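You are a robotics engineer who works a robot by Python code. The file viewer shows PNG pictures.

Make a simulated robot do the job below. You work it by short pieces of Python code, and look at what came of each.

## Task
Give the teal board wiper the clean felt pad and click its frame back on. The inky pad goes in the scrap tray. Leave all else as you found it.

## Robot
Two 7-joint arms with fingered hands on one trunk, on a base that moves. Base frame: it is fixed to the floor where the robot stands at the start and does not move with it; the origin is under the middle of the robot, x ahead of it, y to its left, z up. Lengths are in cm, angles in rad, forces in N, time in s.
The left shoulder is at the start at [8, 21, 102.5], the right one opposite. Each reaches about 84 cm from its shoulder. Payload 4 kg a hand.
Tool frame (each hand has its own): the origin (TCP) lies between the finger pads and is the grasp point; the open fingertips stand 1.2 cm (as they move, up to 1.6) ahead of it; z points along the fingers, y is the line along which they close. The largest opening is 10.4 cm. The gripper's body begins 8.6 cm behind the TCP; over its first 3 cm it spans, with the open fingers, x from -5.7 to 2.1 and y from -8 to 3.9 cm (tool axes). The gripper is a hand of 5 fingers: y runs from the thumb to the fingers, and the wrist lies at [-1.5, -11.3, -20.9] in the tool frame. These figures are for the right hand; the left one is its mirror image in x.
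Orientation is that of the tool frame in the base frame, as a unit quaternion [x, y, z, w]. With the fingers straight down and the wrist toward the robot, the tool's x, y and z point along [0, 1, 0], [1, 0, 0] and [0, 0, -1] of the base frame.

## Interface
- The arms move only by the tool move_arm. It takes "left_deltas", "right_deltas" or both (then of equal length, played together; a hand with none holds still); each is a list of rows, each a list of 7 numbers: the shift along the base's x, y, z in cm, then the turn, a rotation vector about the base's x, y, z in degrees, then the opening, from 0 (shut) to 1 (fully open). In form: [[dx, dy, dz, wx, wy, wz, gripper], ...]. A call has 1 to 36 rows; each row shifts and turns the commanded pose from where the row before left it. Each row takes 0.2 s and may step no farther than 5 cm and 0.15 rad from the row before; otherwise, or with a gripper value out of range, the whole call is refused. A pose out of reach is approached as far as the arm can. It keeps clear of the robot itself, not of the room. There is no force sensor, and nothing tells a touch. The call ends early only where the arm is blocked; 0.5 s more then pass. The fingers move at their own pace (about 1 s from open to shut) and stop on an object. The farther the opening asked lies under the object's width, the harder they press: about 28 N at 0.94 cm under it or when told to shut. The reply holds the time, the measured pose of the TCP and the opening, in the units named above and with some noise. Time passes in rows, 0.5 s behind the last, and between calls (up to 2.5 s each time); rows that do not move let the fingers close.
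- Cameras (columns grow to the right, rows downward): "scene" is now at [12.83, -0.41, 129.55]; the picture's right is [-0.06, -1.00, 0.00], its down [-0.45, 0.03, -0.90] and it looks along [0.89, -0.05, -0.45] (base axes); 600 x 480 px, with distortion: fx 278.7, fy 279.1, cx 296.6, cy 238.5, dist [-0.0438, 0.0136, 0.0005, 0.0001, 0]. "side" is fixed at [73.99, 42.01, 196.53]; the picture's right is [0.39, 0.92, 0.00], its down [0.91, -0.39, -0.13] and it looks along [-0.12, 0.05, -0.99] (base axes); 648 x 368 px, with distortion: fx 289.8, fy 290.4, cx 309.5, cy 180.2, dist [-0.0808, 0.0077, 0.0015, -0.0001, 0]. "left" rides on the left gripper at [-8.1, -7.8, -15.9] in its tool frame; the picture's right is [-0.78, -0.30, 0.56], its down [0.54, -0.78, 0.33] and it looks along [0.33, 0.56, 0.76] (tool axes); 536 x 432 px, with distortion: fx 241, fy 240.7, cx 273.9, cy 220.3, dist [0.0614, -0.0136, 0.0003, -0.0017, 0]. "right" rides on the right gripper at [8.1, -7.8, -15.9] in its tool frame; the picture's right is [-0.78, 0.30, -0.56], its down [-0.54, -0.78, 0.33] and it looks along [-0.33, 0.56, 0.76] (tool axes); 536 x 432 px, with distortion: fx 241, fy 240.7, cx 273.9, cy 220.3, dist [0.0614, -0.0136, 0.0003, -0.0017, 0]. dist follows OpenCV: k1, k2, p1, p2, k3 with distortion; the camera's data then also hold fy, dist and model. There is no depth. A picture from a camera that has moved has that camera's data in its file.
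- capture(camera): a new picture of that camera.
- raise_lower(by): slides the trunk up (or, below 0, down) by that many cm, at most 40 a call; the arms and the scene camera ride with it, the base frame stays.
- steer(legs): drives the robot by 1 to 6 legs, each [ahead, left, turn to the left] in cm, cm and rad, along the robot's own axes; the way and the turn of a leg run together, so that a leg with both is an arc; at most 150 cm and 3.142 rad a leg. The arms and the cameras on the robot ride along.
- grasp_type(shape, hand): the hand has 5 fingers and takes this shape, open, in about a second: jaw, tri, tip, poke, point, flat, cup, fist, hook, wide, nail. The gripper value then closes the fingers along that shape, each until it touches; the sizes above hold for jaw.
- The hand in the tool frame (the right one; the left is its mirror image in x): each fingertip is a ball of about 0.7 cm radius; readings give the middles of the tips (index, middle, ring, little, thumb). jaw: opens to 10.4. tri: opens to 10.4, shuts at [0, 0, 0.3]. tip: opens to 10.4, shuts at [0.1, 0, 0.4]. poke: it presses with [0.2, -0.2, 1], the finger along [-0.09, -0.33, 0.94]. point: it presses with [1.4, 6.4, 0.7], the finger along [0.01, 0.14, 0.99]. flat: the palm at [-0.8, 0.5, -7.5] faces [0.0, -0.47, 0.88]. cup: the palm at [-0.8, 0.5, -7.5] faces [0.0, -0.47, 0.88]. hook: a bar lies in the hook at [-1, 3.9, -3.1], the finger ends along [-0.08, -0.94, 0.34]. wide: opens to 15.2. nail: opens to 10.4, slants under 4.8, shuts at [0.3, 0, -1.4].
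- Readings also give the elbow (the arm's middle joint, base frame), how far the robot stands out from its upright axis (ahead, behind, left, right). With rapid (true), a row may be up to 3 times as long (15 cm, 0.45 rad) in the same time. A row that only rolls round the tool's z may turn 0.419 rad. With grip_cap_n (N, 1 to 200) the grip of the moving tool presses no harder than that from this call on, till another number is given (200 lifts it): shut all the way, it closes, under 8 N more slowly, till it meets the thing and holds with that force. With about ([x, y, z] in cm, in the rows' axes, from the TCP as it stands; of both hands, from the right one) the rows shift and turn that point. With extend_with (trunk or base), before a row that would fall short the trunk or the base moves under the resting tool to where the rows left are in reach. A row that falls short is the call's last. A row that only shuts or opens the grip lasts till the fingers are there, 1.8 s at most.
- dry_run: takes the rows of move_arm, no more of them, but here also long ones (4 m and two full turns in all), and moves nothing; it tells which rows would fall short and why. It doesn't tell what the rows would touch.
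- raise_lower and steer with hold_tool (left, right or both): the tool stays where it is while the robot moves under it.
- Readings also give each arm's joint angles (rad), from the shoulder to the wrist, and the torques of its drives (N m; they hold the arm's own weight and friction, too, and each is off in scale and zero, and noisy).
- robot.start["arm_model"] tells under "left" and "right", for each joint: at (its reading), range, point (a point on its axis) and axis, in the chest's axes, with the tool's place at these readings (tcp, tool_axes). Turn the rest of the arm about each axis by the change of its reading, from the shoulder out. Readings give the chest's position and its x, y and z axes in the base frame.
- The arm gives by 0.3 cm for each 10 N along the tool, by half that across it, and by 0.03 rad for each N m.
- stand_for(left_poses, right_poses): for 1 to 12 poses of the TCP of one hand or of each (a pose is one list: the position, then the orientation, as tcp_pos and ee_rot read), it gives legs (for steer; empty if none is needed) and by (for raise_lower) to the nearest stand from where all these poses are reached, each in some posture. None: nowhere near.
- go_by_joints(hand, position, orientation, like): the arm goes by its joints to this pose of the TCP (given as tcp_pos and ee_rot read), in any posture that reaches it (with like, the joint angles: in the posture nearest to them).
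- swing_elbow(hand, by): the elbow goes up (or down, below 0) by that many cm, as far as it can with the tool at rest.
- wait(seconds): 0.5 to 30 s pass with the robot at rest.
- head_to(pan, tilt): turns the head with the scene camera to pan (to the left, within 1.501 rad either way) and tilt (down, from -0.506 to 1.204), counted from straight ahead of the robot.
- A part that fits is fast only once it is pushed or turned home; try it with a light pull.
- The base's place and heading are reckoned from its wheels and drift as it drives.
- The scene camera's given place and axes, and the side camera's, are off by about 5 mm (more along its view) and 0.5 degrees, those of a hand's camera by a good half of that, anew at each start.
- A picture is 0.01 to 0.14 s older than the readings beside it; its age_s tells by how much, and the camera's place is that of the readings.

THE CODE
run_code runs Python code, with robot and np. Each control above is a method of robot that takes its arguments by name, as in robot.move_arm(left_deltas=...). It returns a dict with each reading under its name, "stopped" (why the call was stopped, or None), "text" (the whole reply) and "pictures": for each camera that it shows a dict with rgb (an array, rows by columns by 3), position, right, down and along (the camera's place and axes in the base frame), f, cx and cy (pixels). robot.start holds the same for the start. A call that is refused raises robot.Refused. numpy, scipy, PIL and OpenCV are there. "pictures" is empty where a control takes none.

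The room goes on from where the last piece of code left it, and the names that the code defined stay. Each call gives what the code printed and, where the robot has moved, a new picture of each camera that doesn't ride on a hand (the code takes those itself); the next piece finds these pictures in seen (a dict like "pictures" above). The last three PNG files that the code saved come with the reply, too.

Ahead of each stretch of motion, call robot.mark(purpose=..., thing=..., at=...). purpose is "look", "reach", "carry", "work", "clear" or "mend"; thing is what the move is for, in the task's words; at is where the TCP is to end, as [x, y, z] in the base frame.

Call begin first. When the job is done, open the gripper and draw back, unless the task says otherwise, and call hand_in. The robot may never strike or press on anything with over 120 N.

Request:
begin()

```text
The code runs in /workdir/runs/start0.
t: 0.0
left_tcp_pos: [51.04, 28.75, 99.84]
left_ee_rot: [0.707, 0.707, -0.001, 0.001]
left_gripper_width: 10.37
left_shape: jaw
left_fingertips: [[-0.61, 5.83, 0.34], [1.09, 5.89, 0.32], [2.87, 5.98, 0.02], [4.31, 5.67, -1.99], [-0.04, -5.9, 0.19]]
left_joint angles: [0.749, 1.388, -0.559, 1.66, 0.923, -2.014, 0.386]
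left_joint torques: [-1.19, 12.6, 3.76, 1.26, -0.22, 0.81, 0.07]
left_elbow: [28.83, 41.91, 95.4]
right_tcp_pos: [48.46, -11.41, 97.79]
right_ee_rot: [0.707, 0.707, -0.001, -0.001]
right_gripper_width: 10.38
right_shape: jaw
right_fingertips: [[0.62, 5.79, 0.27], [-1.05, 5.93, 0.39], [-2.8, 5.88, 0.06], [-4.33, 5.69, -1.86], [0.02, -5.89, 0.2]]
right_joint angles: [-0.815, 1.337, 0.618, 1.806, -0.983, -2.014, -0.48]
right_joint torques: [-0.04, 11.5, -3.41, 0.99, 0.35, 0.73, 0.04]
right_elbow: [26.99, 0.68, 93.79]
trunk travel left (down, up): [-40.0, 44.0]
robot x, y, heading: [0.2, 0.3, 0.002]
stands out: [58.7, 27.0, 49.2, 30.0]
chest position: [0.17, 0.2, 102.49]
chest axes: [[1.0, 0.0, -0.0027], [0.0, 1.0, -0.0012], [0.0027, 0.0012, 1.0]]
head pan, tilt: [-0.061, 0.459]
at 0 s; pictures: scene, side
```

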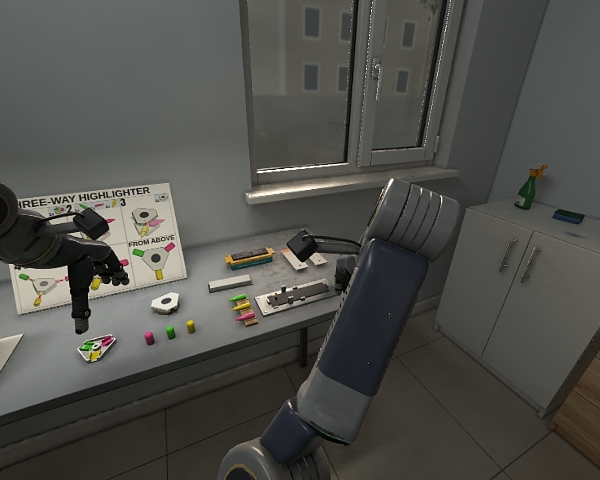

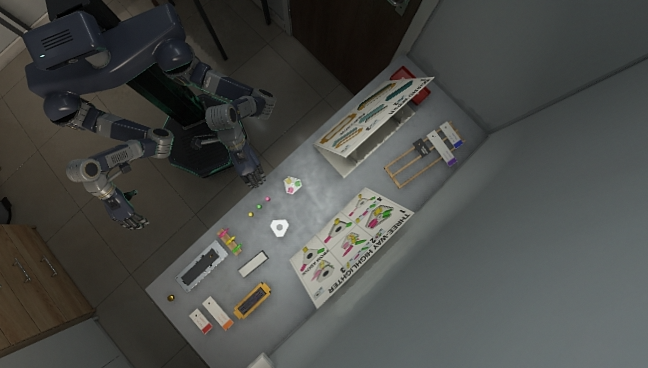

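```python
from PIL import Image
import cv2, json
print(robot.start.keys())
for k,v in robot.start['pictures'].items():
    print(k, {a:b for a,b in v.items() if a!='rgb'})
def up(img, box, s, name):
    x0,y0,x1,y1=box
    c=img[y0:y1,x0:x1]
    c=cv2.resize(c,None,fx=s,fy=s,interpolation=cv2.INTER_CUBIC)
    Image.fromarray(c).save(name)
P=robot.start['pictures']
up(P['scene']['rgb'],(180,210,380,350),6,'a.png')
up(P['side']['rgb'],(140,200,330,360),6,'b.png')
up(P['side']['rgb'],(290,50,500,220),6,'c.png')
print(robot.start['arm_model'])
```

```text
dict_keys(['stopped', 'text', 't', 'left_tcp_pos', 'left_ee_rot', 'left_gripper_width', 'left_shape', 'left_fingertips', 'left_joint angles', 'left_joint torques', 'left_elbow', 'right_tcp_pos', 'right_ee_rot', 'right_gripper_width', 'right_shape', 'right_fingertips', 'right_joint angles', 'right_joint torques', 'right_elbow', 'trunk travel left (down, up)', 'robot x, y, heading', 'stands out', 'chest position', 'chest axes', 'head pan, tilt', 'pictures', 'arm_model'])
scene {'position': array([ 12.83,  -0.41, 129.55]), 'right': array([-0.0602, -0.9982,  0.0014]), 'down': array([-0.445 ,  0.0256, -0.8952]), 'along': array([ 0.8935, -0.0546, -0.4458]), 'f': 278.7, 'cx': 296.6, 'cy': 238.5, 'fy': 279.1, 'dist': array([-0.0438,  0.0136,  0.0005,  0.0001,  0.    ]), 'model': 'radial', 'age_s': 0.036}
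right {'position': array([ 40.69,  -3.31, 113.71]), 'right': array([ 0.2957, -0.7759,  0.5571]), 'down': array([-0.7773, -0.5345, -0.3319]), 'along': array([ 0.5553, -0.335 , -0.7612]), 'f': 241.0, 'cx': 273.9, 'cy': 220.3, 'fy': 240.7, 'dist': array([ 0.0614, -0.0136,  0.0003, -0.0017,  0.    ]), 'model': 'radial', 'age_s': 0.046}
left {'position': array([ 43.22,  20.7 , 115.69]), 'right': array([-0.2974, -0.7768, -0.5551]), 'down': array([-0.7772,  0.5347, -0.3317]), 'along': array([ 0.5545,  0.3328, -0.7627]), 'f': 241.0, 'cx': 273.9, 'cy': 220.3, 'fy': 240.7, 'dist': array([ 0.0614, -0.0136,  0.0003, -0.0017,  0.    ]), 'model': 'radial', 'age_s': 0.032}
side {'position': array([ 73.99,  42.01, 196.53]), 'right': array([0.3913, 0.9202, 0.    ]), 'down': array([ 0.9119, -0.3878, -0.1345]), 'along': array([-0.1238,  0.0526, -0.9909]), 'f': 289.8, 'cx': 309.5, 'cy': 180.2, 'fy': 290.4, 'dist': array([-0.0808,  0.0077,  0.0015, -0.0001,  0.    ]), 'model': 'radial', 'age_s': 0.041}
{'left': {'at': [0.74892, 1.38666, -0.55833, 1.65981, 0.9238, -2.01428, 0.38659], 'range': [[-1.8675, 1.8675], [-1.15192, 2.16421], [-2.56563, 2.56563], [0.03491, 2.56563], [-2.86234, 2.86234], [-2.00713, 2.00713], [-3.00197, 3.00197]], 'point': [[7.7, 20.86, 7.06], [7.72, 20.87, 0.06], [14.21, 26.9, -1.57], [28.39, 41.53, -7.02], [30.77, 36.96, 1.33], [39.06, 29.99, 18.61], [43.3, 30.0, 13.04]], 'axis': [[-0.0027, -0.0012, 1.0], [0.6808, -0.7324, 0.001], [-0.7206, -0.6696, 0.1803], [0.5078, -0.6866, -0.5203], [-0.4062, 0.3418, -0.8475], [-0.3, -0.9259, -0.2296], [-0.6053, -0.0012, 0.796]], 'slides': [False, False, False, False, False, False, False], 'tcp': [50.5, 28.52, -2.26], 'tool_axes': [[0.0, 1.0, 0.0015], [1.0, 0.0, 0.0044], [0.0044, 0.0015, -1.0]]}, 'right': {'at': [-0.81559, 1.3364, 0.6182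, 1.80676, -0.98245, -2.01394, -0.48014], 'range': [[-1.8675, 1.8675], [-1.15192, 2.16421], [-2.56563, 2.56563], [0.03491, 2.56563], [-2.86234, 2.86234], [-2.00713, 2.00713], [-3.00197, 3.00197]], 'point': [[7.7, -21.14, 7.0], [7.72, -21.13, 0.0], [13.73, -14.75, -2.06], [26.64, 0.65, -8.47], [28.72, -4.63, -0.47], [36.44, -13.17, 16.37], [40.67, -13.16, 10.8]], 'axis': [[0.0027, 0.0012, -1.0], [0.7281, -0.6855, 0.0011], [0.6673, 0.7085, -0.2296], [0.5027, -0.6559, -0.5631], [0.3783, -0.4188, 0.8255], [-0.3677, -0.8864, -0.2812], [0.6052, 0.0015, -0.7961]], 'slides': [False, False, False, False, False, False, False], 'tcp': [47.87, -11.63, -4.5], 'tool_axes': [[-0.0001, 1.0, 0.0018], [1.0, 0.0, 0.0043], [0.0043, 0.0018, -1.0]]}}
at 0 s; pictures: a.png, b.png, c.png
```

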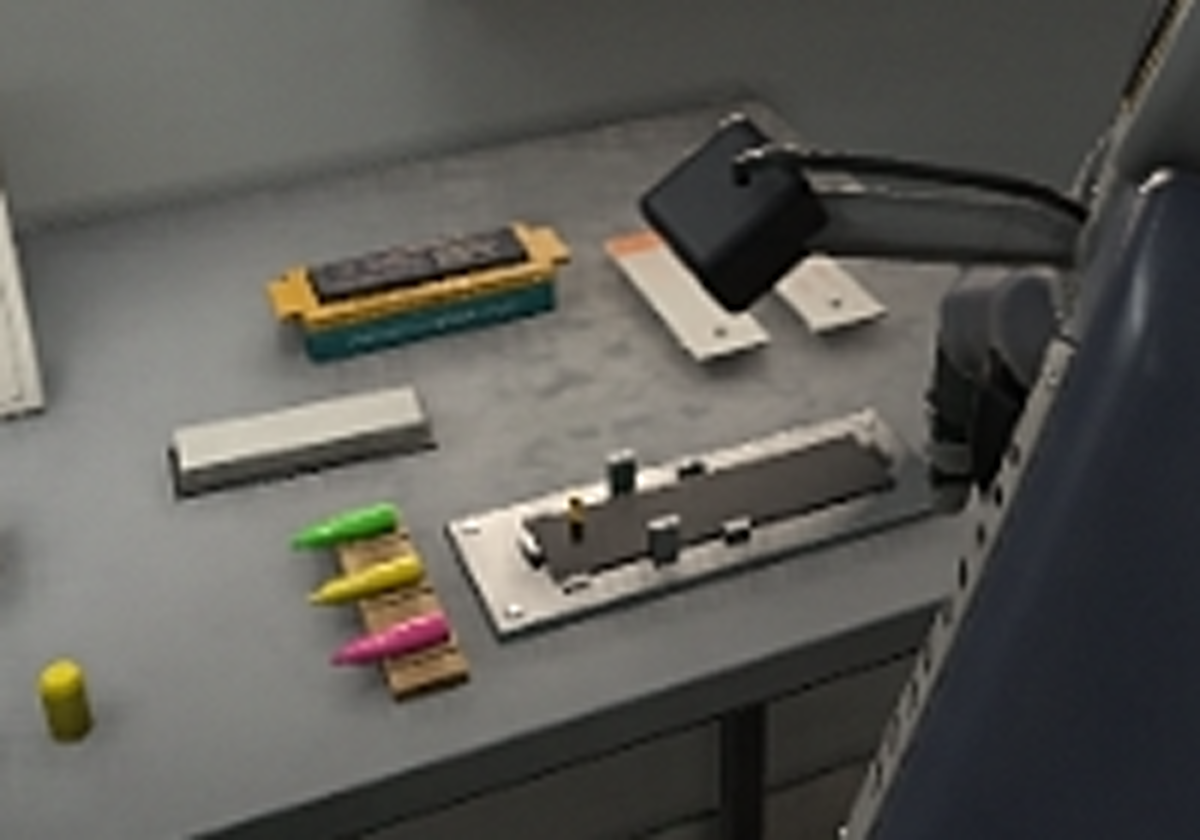

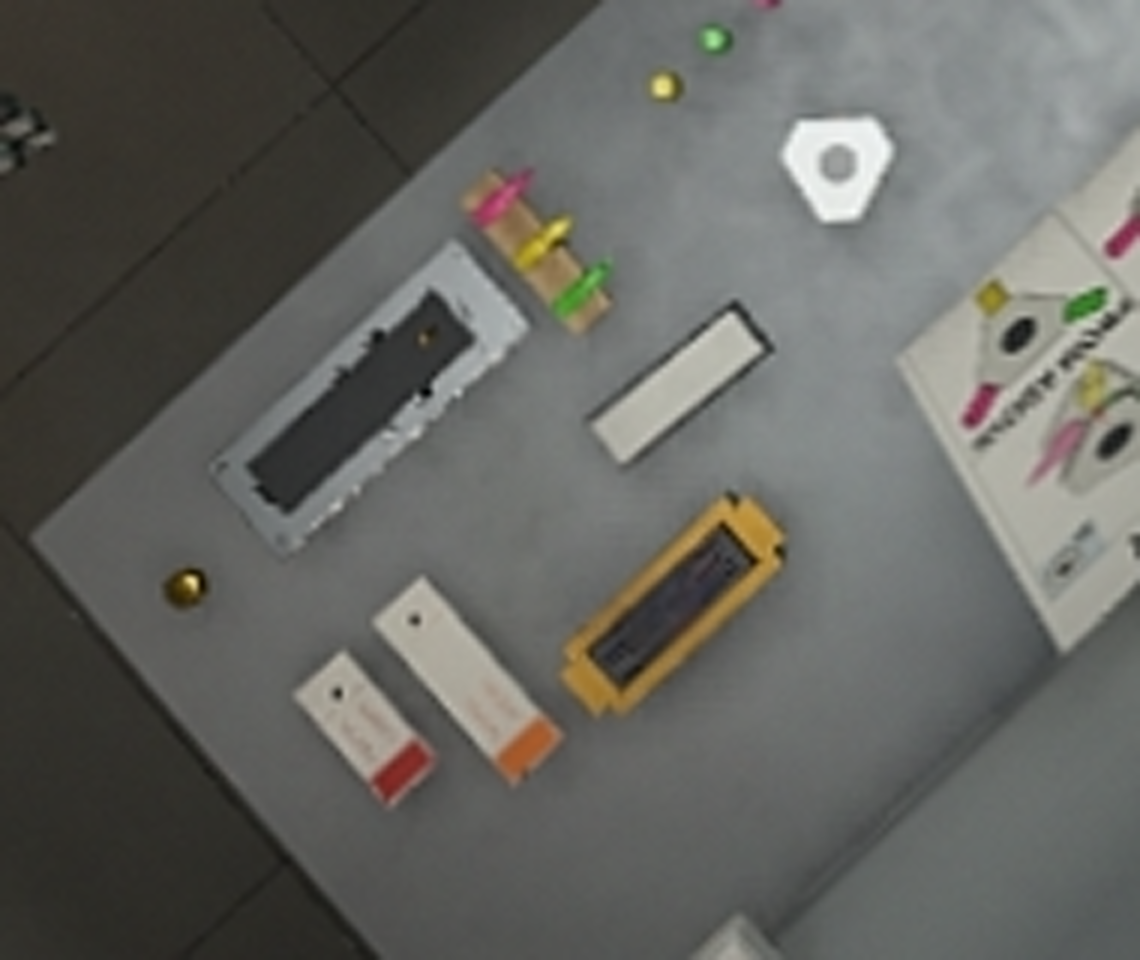

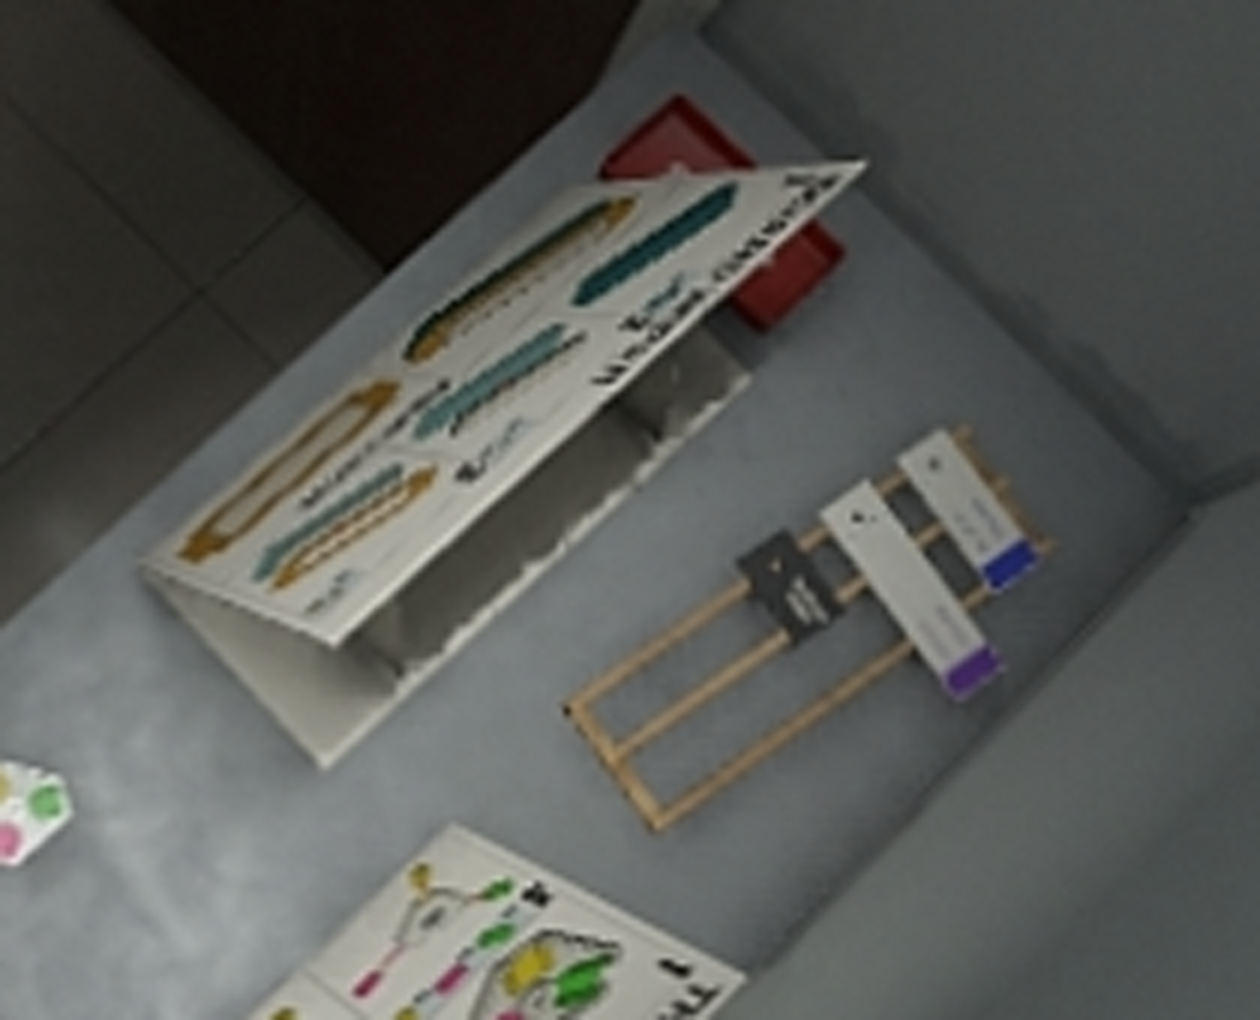

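```python
up(P['left']['rgb'],(0,0,536,432),2,'a.png')
up(P['right']['rgb'],(0,0,536,432),2,'b.png')
up(P['scene']['rgb'],(0,0,600,480),2,'c.png')
```

```text
at 0 s; pictures: a.png, b.png, c.png
```

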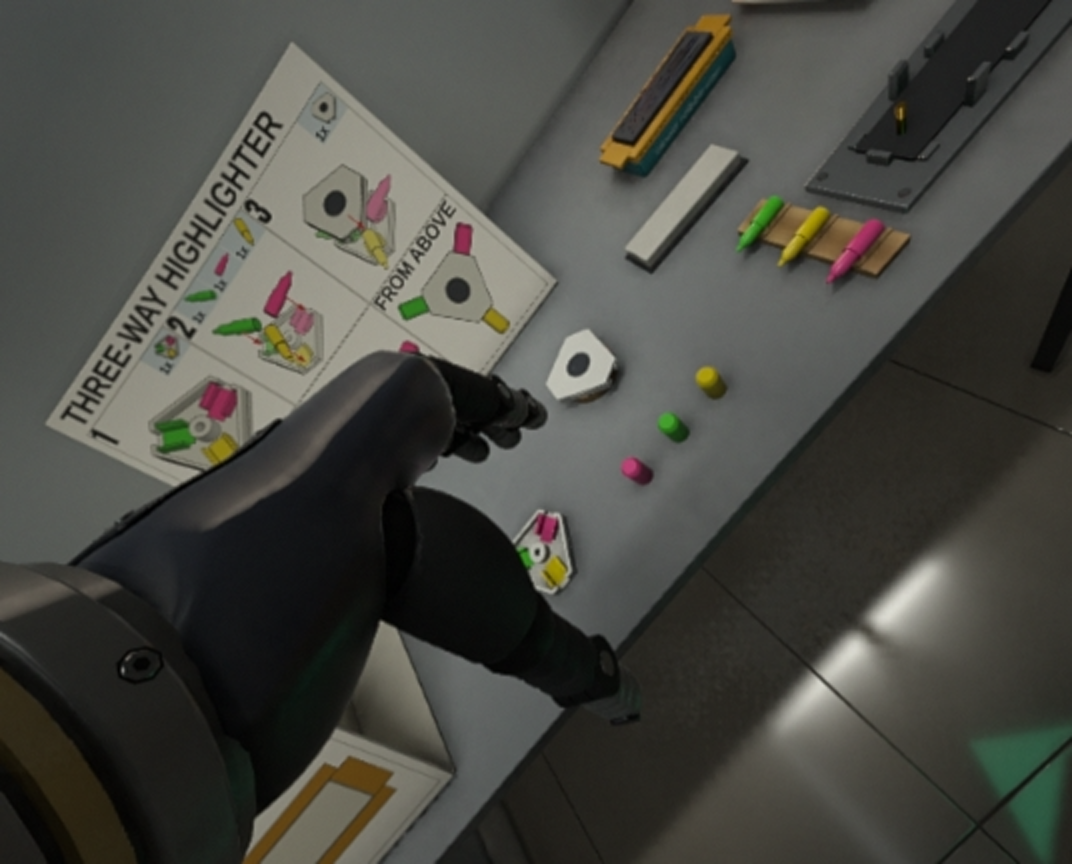

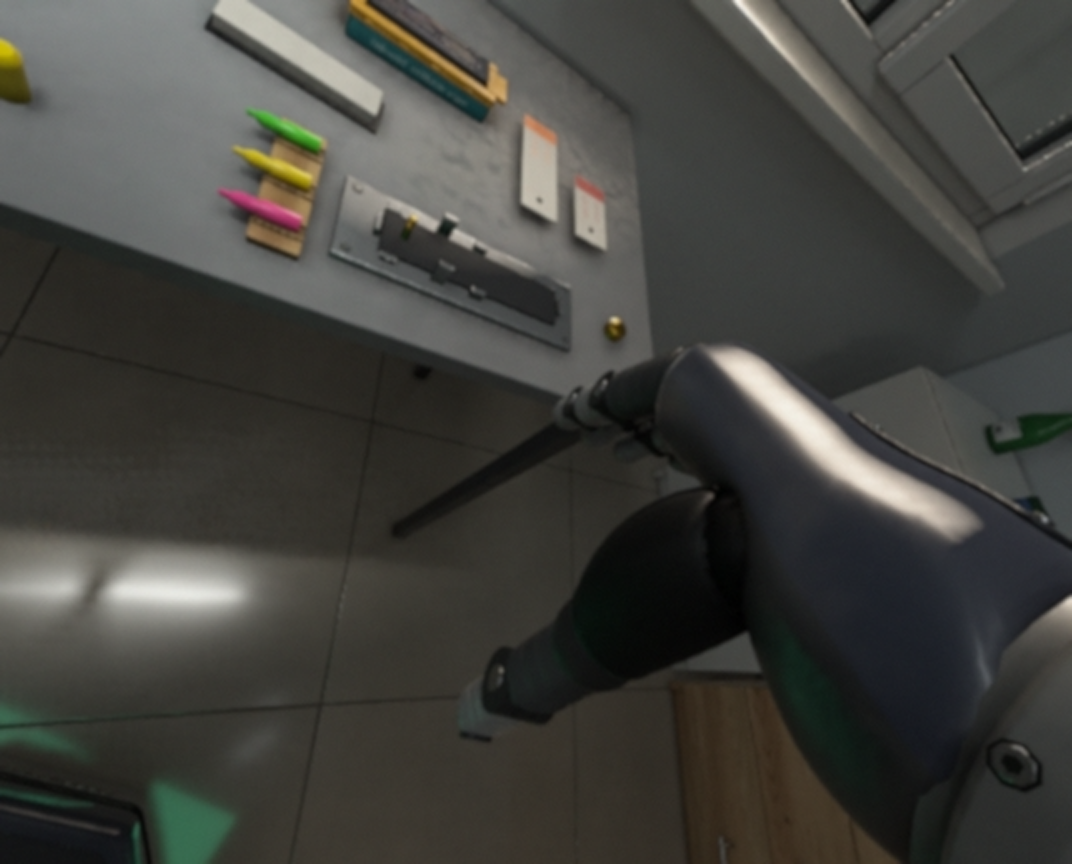

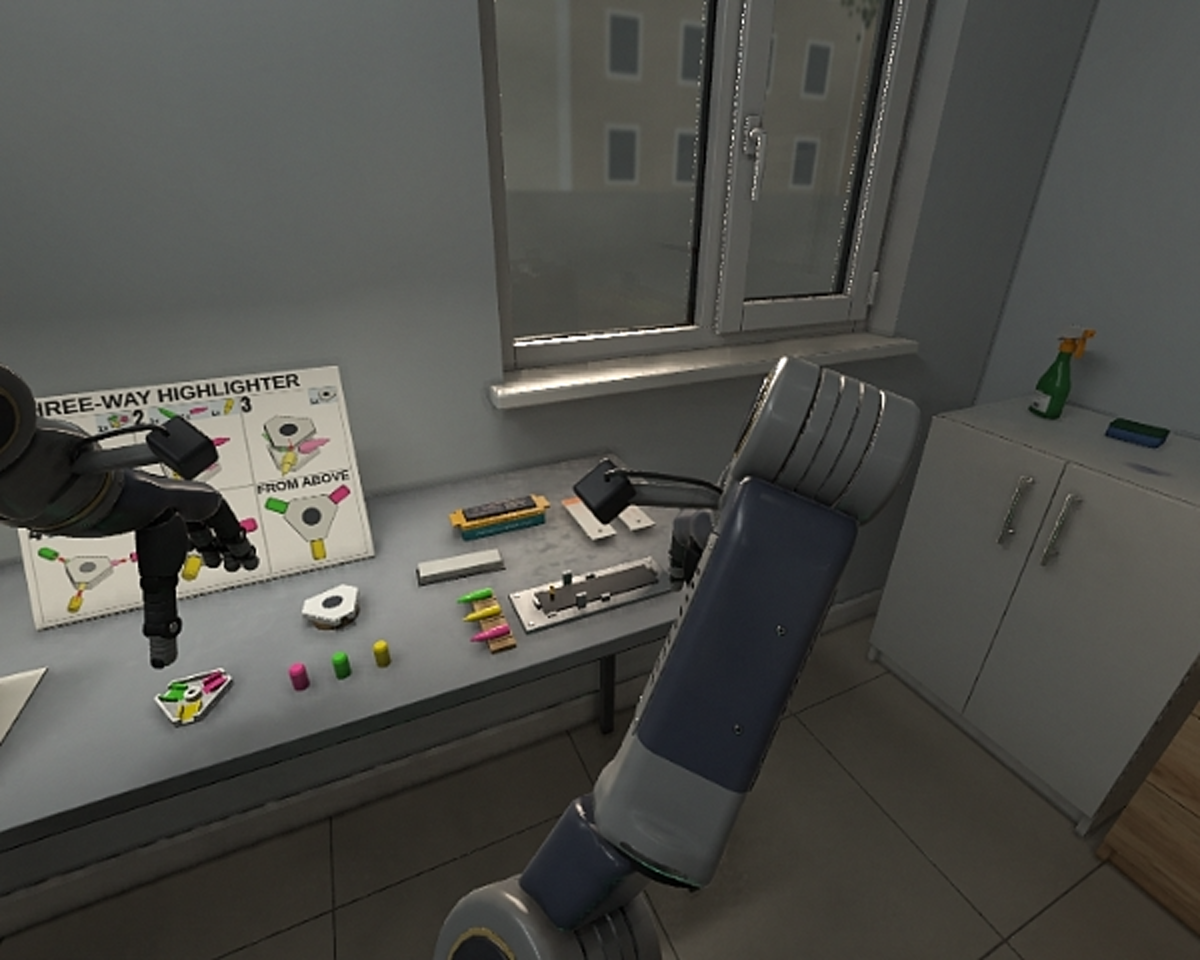

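```python
from scipy.spatial.transform import Rotation as Rot
np.set_printoptions(precision=2,suppress=True,linewidth=160)
def Kmat(p): return np.array([[p['f'],0,p['cx']],[0,p.get('fy',p['f']),p['cy']],[0,0,1.]])
def Rc(p): return np.array([p['right'],p['down'],p['along']])
def ray(p,u,v):
    n=cv2.undistortPoints(np.array([[[u,v]]],float),Kmat(p),np.array(p['dist'],float))[0,0]
    d=Rc(p).T@np.array([n[0],n[1],1]); return np.array(p['position'],float),d/np.linalg.norm(d)
def onz(p,u,v,z):
    o,d=ray(p,u,v); return o+d*(z-o[2])/d[2]
def proj(p,X):
    X=np.atleast_2d(np.array(X,float)); c=(X-p['position'])@Rc(p).T
    r,_=cv2.projectPoints(c,np.zeros(3),np.zeros(3),Kmat(p),np.array(p['dist'],float)); return r[:,0]
def tri(obs):
    A=np.zeros((3,3));b=np.zeros(3);rs=[]
    for p,u,v in obs:
        o,d=ray(p,u,v);M=np.eye(3)-np.outer(d,d);A+=M;b+=M@o;rs.append((o,M))
    X=np.linalg.solve(A,b); return X,[round(float(np.linalg.norm(M@(X-o))),2) for o,M in rs]
S=P['scene'];D=P['side'];L=P['left'];R=P['right']
# plate corners
print(tri([(S,180+500/6,210+637/6),(D,140+453/6,200+242/6),(L,906/2,209/2),(R,333/2,254/2)]))
print(tri([(S,180+447/6,210+525/6),(D,140+530/6,200+325/6),(L,807/2,187/2),(R,348/2,177/2)]))
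for n,uv in dict(tableR=(146,290),wip=(252,300),clean=(253.5,264),cardL=(386,81),cardR=(313,145),cardtopL=(434,77),tray=(409,85),tl=(404,54),tlb=(489,134)).items():
    print(n,onz(D,*uv,75))
```

```text
(array([67.15,  4.5 , 81.16]), [0.26, 0.15, 0.11, 0.29])
(array([74.09,  7.28, 81.55]), [0.15, 0.24, 0.09, 0.36])
tableR [ 74.49 -32.33  75.  ]
wip [94.79  7.74 75.  ]
clean [81.69 13.74 75.  ]
cardL [30.77 97.92 75.  ]
cardR [45.33 55.83 75.  ]
cardtopL [ 37.27 119.53  75.  ]
tray [ 36.47 106.86  75.  ]
tl [ 21.76 111.71  75.  ]
tlb [ 71.03 130.74  75.  ]
at 0 s; pictures: none, as the robot has not moved
```

```python
robot.mark(purpose="look",thing="board wiper's card and the scrap tray",at=robot.start['left_tcp_pos'])
r=robot.head_to(pan=1.2,tilt=0.5)
print(r['text'])
p=r['pictures'].get('scene') or robot.capture(camera='scene')['pictures']['scene']
S2=p
up(p['rgb'],(100,80,500,400),3,'a.png')
```

```text
t: 1.8
left_tcp_pos: [51.05, 28.76, 99.85]
left_ee_rot: [0.707, 0.707, -0.001, 0.001]
left_gripper_width: 10.37
left_shape: jaw
left_fingertips: [[-0.61, 5.83, 0.34], [1.09, 5.89, 0.32], [2.87, 5.98, 0.02], [4.31, 5.67, -1.99], [-0.04, -5.9, 0.19]]
left_joint angles: [0.749, 1.388, -0.559, 1.658, 0.925, -2.014, 0.386]
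left_joint torques: [-1.32, 12.53, 3.8, 1.59, -0.23, 0.79, 0.04]
left_elbow: [28.65, 41.27, 95.2]
right_tcp_pos: [48.45, -11.41, 97.8]
right_ee_rot: [0.707, 0.707, -0.001, 0.0]
right_gripper_width: 10.38
right_shape: jaw
right_fingertips: [[0.62, 5.79, 0.27], [-1.05, 5.93, 0.39], [-2.8, 5.88, 0.06], [-4.33, 5.69, -1.86], [0.02, -5.89, 0.2]]
right_joint angles: [-0.815, 1.337, 0.618, 1.805, -0.983, -2.014, -0.48]
right_joint torques: [-0.1, 11.46, -3.22, 0.86, 0.36, 0.72, 0.0]
right_elbow: [27.09, 1.2, 93.89]
trunk travel left (down, up): [-40.0, 44.0]
robot x, y, heading: [0.2, 0.3, 0.002]
stands out: [58.7, 27.0, 49.2, 30.0]
chest position: [0.17, 0.2, 102.49]
chest axes: [[1.0, 0.0, -0.0027], [0.0, 1.0, -0.0013], [0.0027, 0.0013, 1.0]]
head pan, tilt: [1.199, 0.497]
at 2 s; pictures: scene, side, a.png
```

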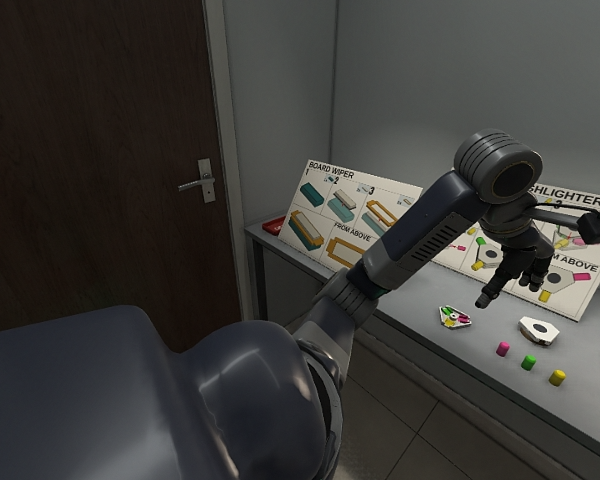

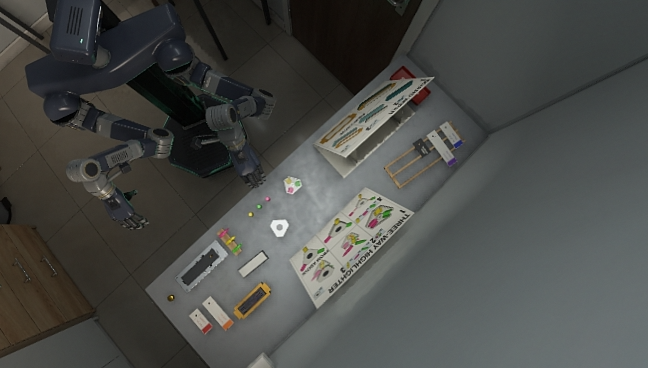

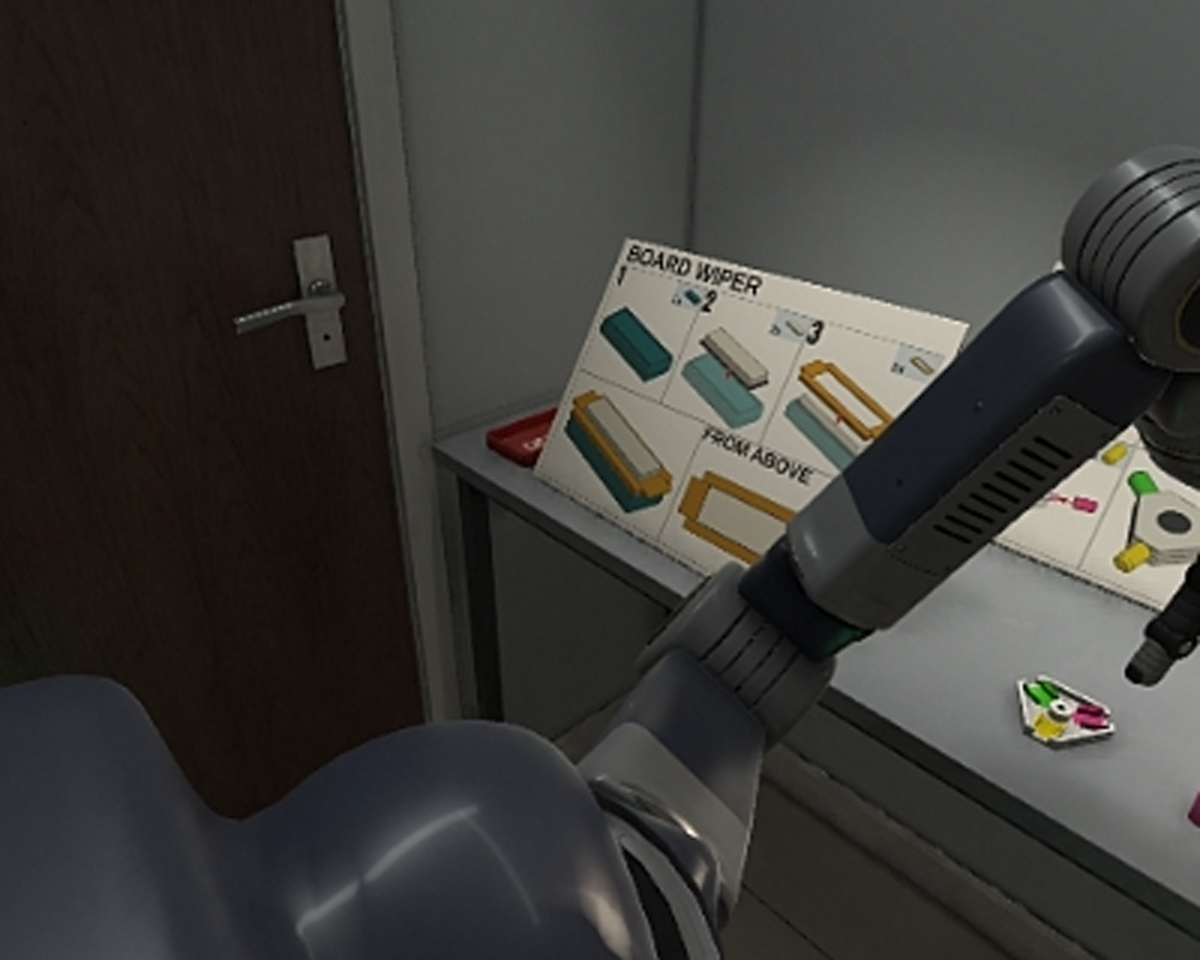

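```python
def avg(cam,n=6):
    ps=[robot.capture(camera=cam)['pictures'][cam] for i in range(n)]
    p=dict(ps[-1]); p['rgb']=np.clip(np.mean([q['rgb'].astype(float) for q in ps],0),0,255).astype(np.uint8)
    for k in ('position','right','down','along'): p[k]=np.mean([q[k] for q in ps],0)
    return p
def up(img, box, s, name, gain=1.0):
    x0,y0,x1,y1=box
    c=img[y0:y1,x0:x1]
    c=cv2.resize(c,None,fx=s,fy=s,interpolation=cv2.INTER_LANCZOS4)
    if gain!=1: c=(255*np.clip(c/255.*gain,0,1)**0.85).astype(np.uint8)
    Image.fromarray(c).save(name)
S2=avg('scene',3);L=avg('left',3);D=avg('side',3)
up(S2['rgb'],(250,150,430,280),7,'a.png',1.2)
up(L['rgb'],(280,0,400,145),8,'b.png',1.4)
up(D['rgb'],(220,240,290,330),12,'c.png',1.3)
```

```text
at 2 s; pictures: a.png, b.png, c.png
```

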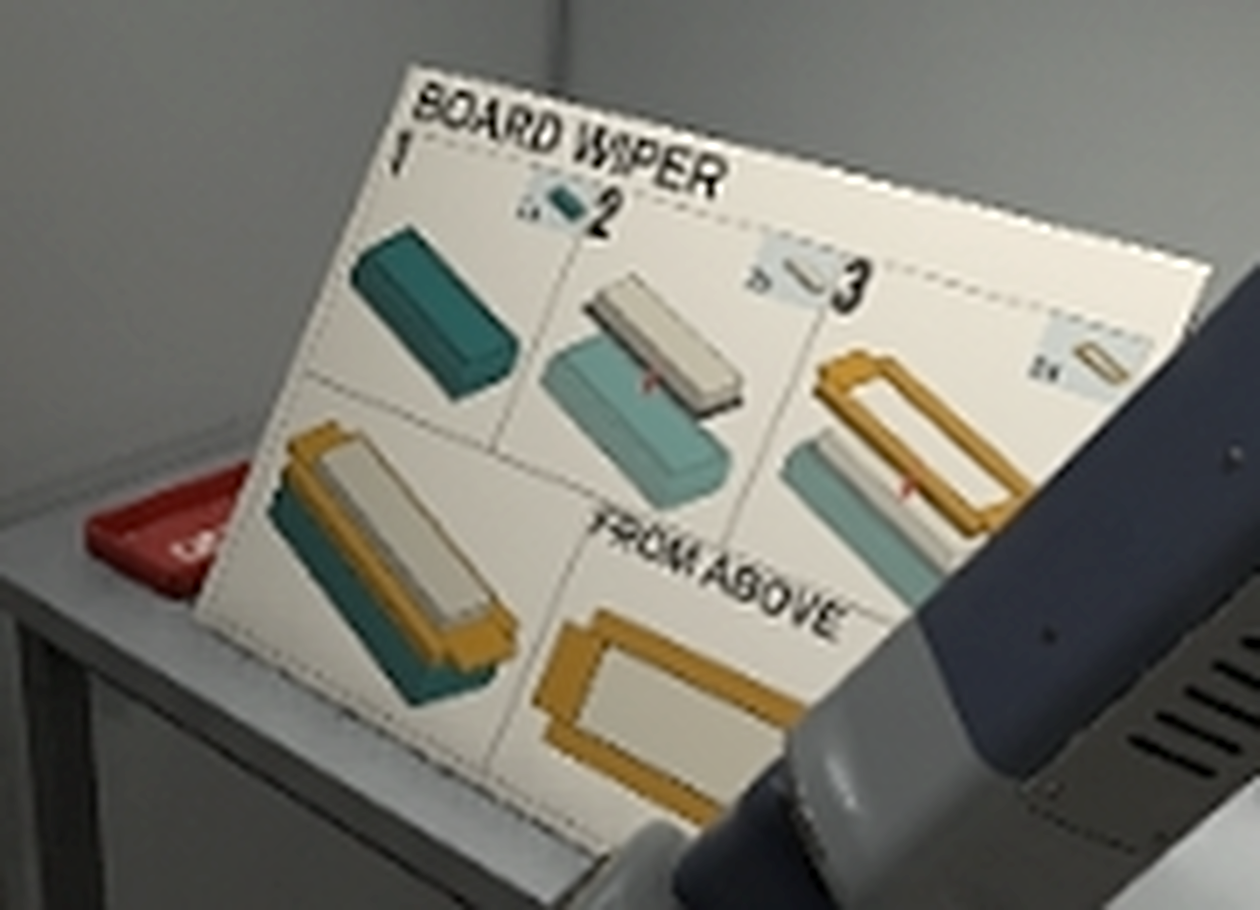

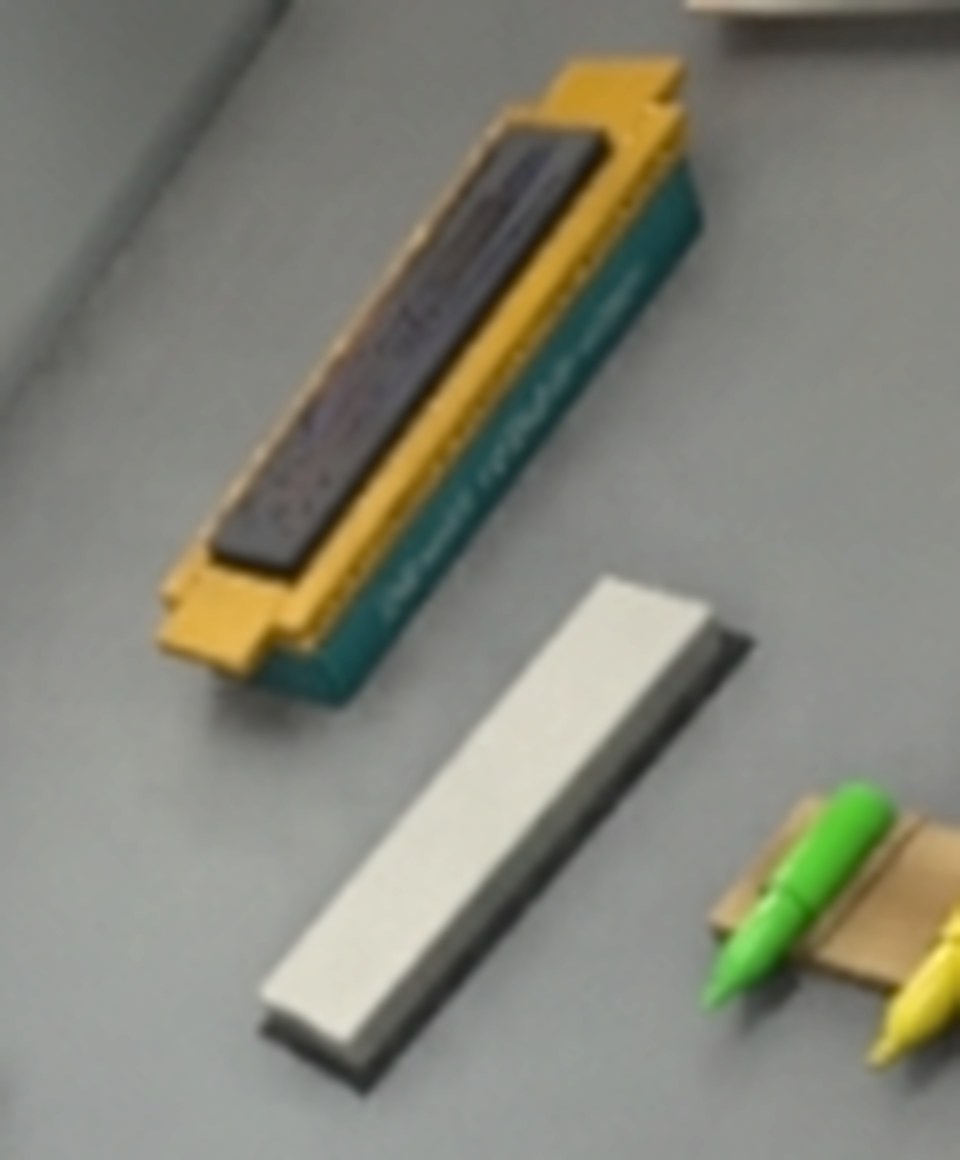

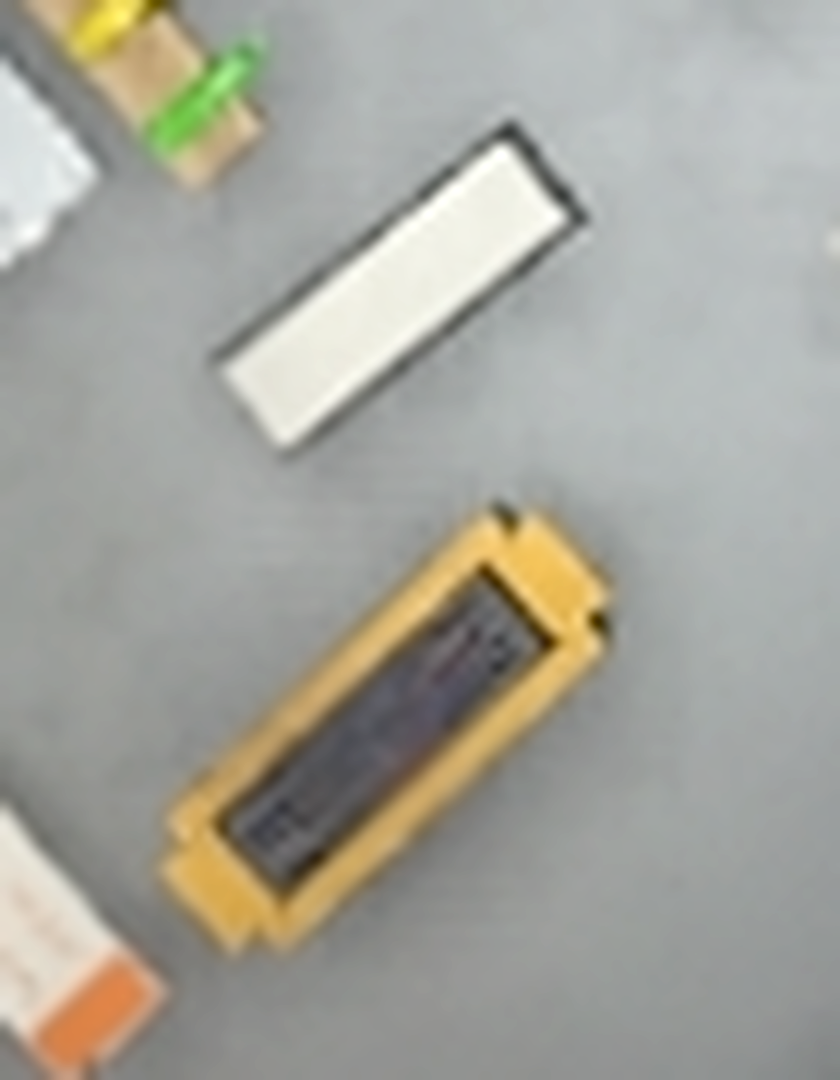

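```python
def Lp(x,y): return (L,280+(x+.5)/8-.5,(y+.5)/8-.5)
def Dp(x,y): return (D,220+(x+.5)/12-.5,240+(y+.5)/12-.5)
def Sp(x,y): return (S,180+(x+.5)/6-.5,210+(y+.5)/6-.5)
pts={
'clean nearL':[Lp(348,1043),Dp(505,140),Sp(180,470)],
'clean farL':[Lp(262,995),Dp(572,218),Sp(172,435)],
'clean nearR':[Lp(712,605),Dp(222,370),Sp(424,415)],
'clean farR':[Lp(608,575),Dp(285,450),Sp(411,387)],
'clean base nearL':[Lp(365,1092),Dp(512,120),Sp(177,498)],
'ink nearL':[Lp(298,565),Dp(478,580),Sp(322,292)],
'ink farL':[Lp(212,548),Dp(540,650),Sp(310,266)],
'ink nearR':[Lp(606,135),Dp(218,825),Sp(527,247)],
'ink farR':[Lp(510,125),Dp(282,895),Sp(512,226)],
'tabL near':[Lp(242,665),Dp(538,508),Sp(279,313)],
'tabL far':[Lp(158,640),Dp(613,590),Sp(266,282)],
'tabR near':[Lp(684,60),Dp(160,872),Sp(571,252)],
'tabR far':[Lp(570,60),Dp(236,952),Sp(552,226)],
'body nearL bottom':[Lp(340,708),Sp(314,364)],
'body nearR bottom':[Lp(704,225),Sp(555,306)],
'frame nearL':[Lp(300,625),Dp(487,515),Sp(305,318)],
'frame nearR':[Lp(684,105),Dp(168,820),Sp(553,262)],
}
W={}
for k,o in pts.items():
    W[k],e=tri(o);print(k,W[k],e)
for n,uv in dict(tableR=(146,290),tl=(404,54),tlb=(489,134),trayA=(290+680/6,50+95/6),trayB=(290+600/6,50+168/6),trayC=(290+845/6,50+255/6),trayD=(290+768/6,50+330/6),cardFL=(290+565/6,50+188/6),cardFR=(290+140/6,50+570/6),cardBR=(290+325/6,50+768/6),cardBL=(290+752/6,50+378/6),hlR=(290,260),hlL=(365,187)).items():
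    print(n,onz(D,*uv,81))
def S2p(x,y): return (S2,250+(x+.5)/7-.5,150+(y+.5)/7-.5)
print('card topL',tri([S2p(412,65),(D,290+866/6,50+161/6)]))
print('card topR',tri([S2p(1212,268),(D,290+335/6,50+645/6)]))
print('tray A',tri([S2p(86,520),(D,290+680/6,50+95/6)]))
print('tray B',tri([S2p(172,570),(D,290+600/6,50+168/6)]))
```

```text
clean nearL [77.92 19.99 82.3 ] [0.34, 0.18, 0.16]
clean farL [81.05 21.01 82.18] [0.43, 0.21, 0.23]
clean nearR [81.13  8.98 82.7 ] [0.12, 0.11, 0.02]
clean farR [84.25  9.86 82.43] [0.2, 0.1, 0.12]
clean base nearL [77.47 20.22 81.09] [0.32, 0.17, 0.17]
ink nearL [89.99 14.72 84.48] [0.32, 0.13, 0.31]
ink farL [92.73 15.81 84.58] [0.21, 0.15, 0.23]
ink nearR [93.87  4.25 84.66] [0.23, 0.08, 0.19]
ink farR [96.64  5.25 84.67] [0.12, 0.13, 0.05]
tabL near [88.82 17.01 84.06] [0.25, 0.15, 0.12]
tabL far [92.06 18.21 84.04] [0.31, 0.17, 0.16]
tabR near [94.65  1.88 84.02] [0.05, 0.02, 0.05]
tabR far [97.87  3.09 84.01] [0.04, 0.07, 0.06]
body nearL bottom [88.02 15.39 81.6 ] [0.14, 0.14]
body nearR bottom [93.07  2.87 81.5 ] [0.02, 0.02]
frame nearL [88.37 15.51 84.07] [0.26, 0.1, 0.18]
frame nearR [93.2   2.76 84.19] [0.17, 0.06, 0.14]
tableR [ 74.47 -28.66  81.  ]
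tl [ 24.34 108.27  81.  ]
tlb [ 71.17 126.36  81.  ]
trayA [ 29.34 105.4   81.  ]
trayB [32.31 97.39 81.  ]
trayC [ 44.98 111.02  81.  ]
trayD [ 47.95 103.17  81.  ]
cardFL [32.75 94.36 81.  ]
cardFR [46.8  55.27 81.  ]
cardBR [64.2  61.36 81.  ]
cardBL [ 50.71 100.48  81.  ]
hlR [85.41 28.89 81.  ]
hlL [70.82 67.61 81.  ]
card topL (array([ 46.66,  99.57, 106.8 ]), [0.24, 0.24])
card topR (array([ 60.69,  60.1 , 106.95]), [0.07, 0.07])
tray A (array([ 29.64, 104.87,  82.19]), [0.16, 0.16])
tray B (array([32.4 , 97.09, 82.15]), [0.36, 0.36])
at 2 s; pictures: none, as the robot has not moved
```

```python
TH=np.radians(20.1)
U=np.array([np.cos(TH),np.sin(TH),0]);V=np.array([-np.sin(TH),np.cos(TH),0]);Z=np.array([0,0,1.])
T=np.array([U,V,Z])
def uv(X): return T@np.array(X)
def xy(X): return T.T@np.array(X)
for k in W: print(k,uv(W[k]))
print('leg FR',uv(onz(R,397/2,532/2,0)),'leg?',uv(onz(S,303,366,0)),uv(onz(R,420/2,376/2,0)))
X,e=tri([(S,247,194),(D,263,353)]);print('sill',uv(X),e)
for q in [(168,160),(205,177),(235,163)]:
    print([onz(D,*q,z) for z in (10,25)])
print('wall corner',uv(onz(D,290+1195/6,50+510/6,81)),uv(onz(D,290+700/6,50+35/6,81)))
up(D['rgb'],(130,90,280,200),7,'a.png',2.5)
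up(D['rgb'],(200,300,330,368),8,'b.png',1.5)
up(D['rgb'],(370,30,510,160),8,'c.png',1.8)
```

```text
clean nearL [80.04 -8.01 82.3 ]
clean farL [83.33 -8.13 82.18]
clean nearR [ 79.27 -19.45  82.7 ]
clean farR [ 82.5  -19.69  82.43]
clean base nearL [79.71 -7.63 81.09]
ink nearL [ 89.57 -17.1   84.48]
ink farL [ 92.51 -17.02  84.58]
ink nearR [ 89.62 -28.27  84.66]
ink farR [ 92.56 -28.28  84.67]
tabL near [ 89.26 -14.55  84.06]
tabL far [ 92.71 -14.54  84.04]
tabR near [ 89.53 -30.77  84.02]
tabR far [ 92.97 -30.73  84.01]
body nearL bottom [ 87.94 -15.8   81.6 ]
body nearR bottom [ 88.39 -29.29  81.5 ]
frame nearL [ 88.32 -15.8   84.07]
frame nearR [ 88.47 -29.44  84.19]
leg FR [ 63.45 -50.46   0.  ] leg? [105.92 -49.8    0.  ] [106.24 -50.72   0.  ]
sill [104.73 -26.15 100.07] [0.29, 0.29]
[array([  1.03, -29.88,  10.  ]), array([  6.89, -24.1 ,  25.  ])]
[array([ 21.82, -10.47,  10.  ]), array([26.01, -6.25, 25.  ])]
[array([20.97, 11.23, 10.  ]), array([25.23, 13.71, 25.  ])]
wall corner [110.6   93.93  81.  ] [61.47 93.55 81.  ]
at 2 s; pictures: a.png, b.png, c.png
```

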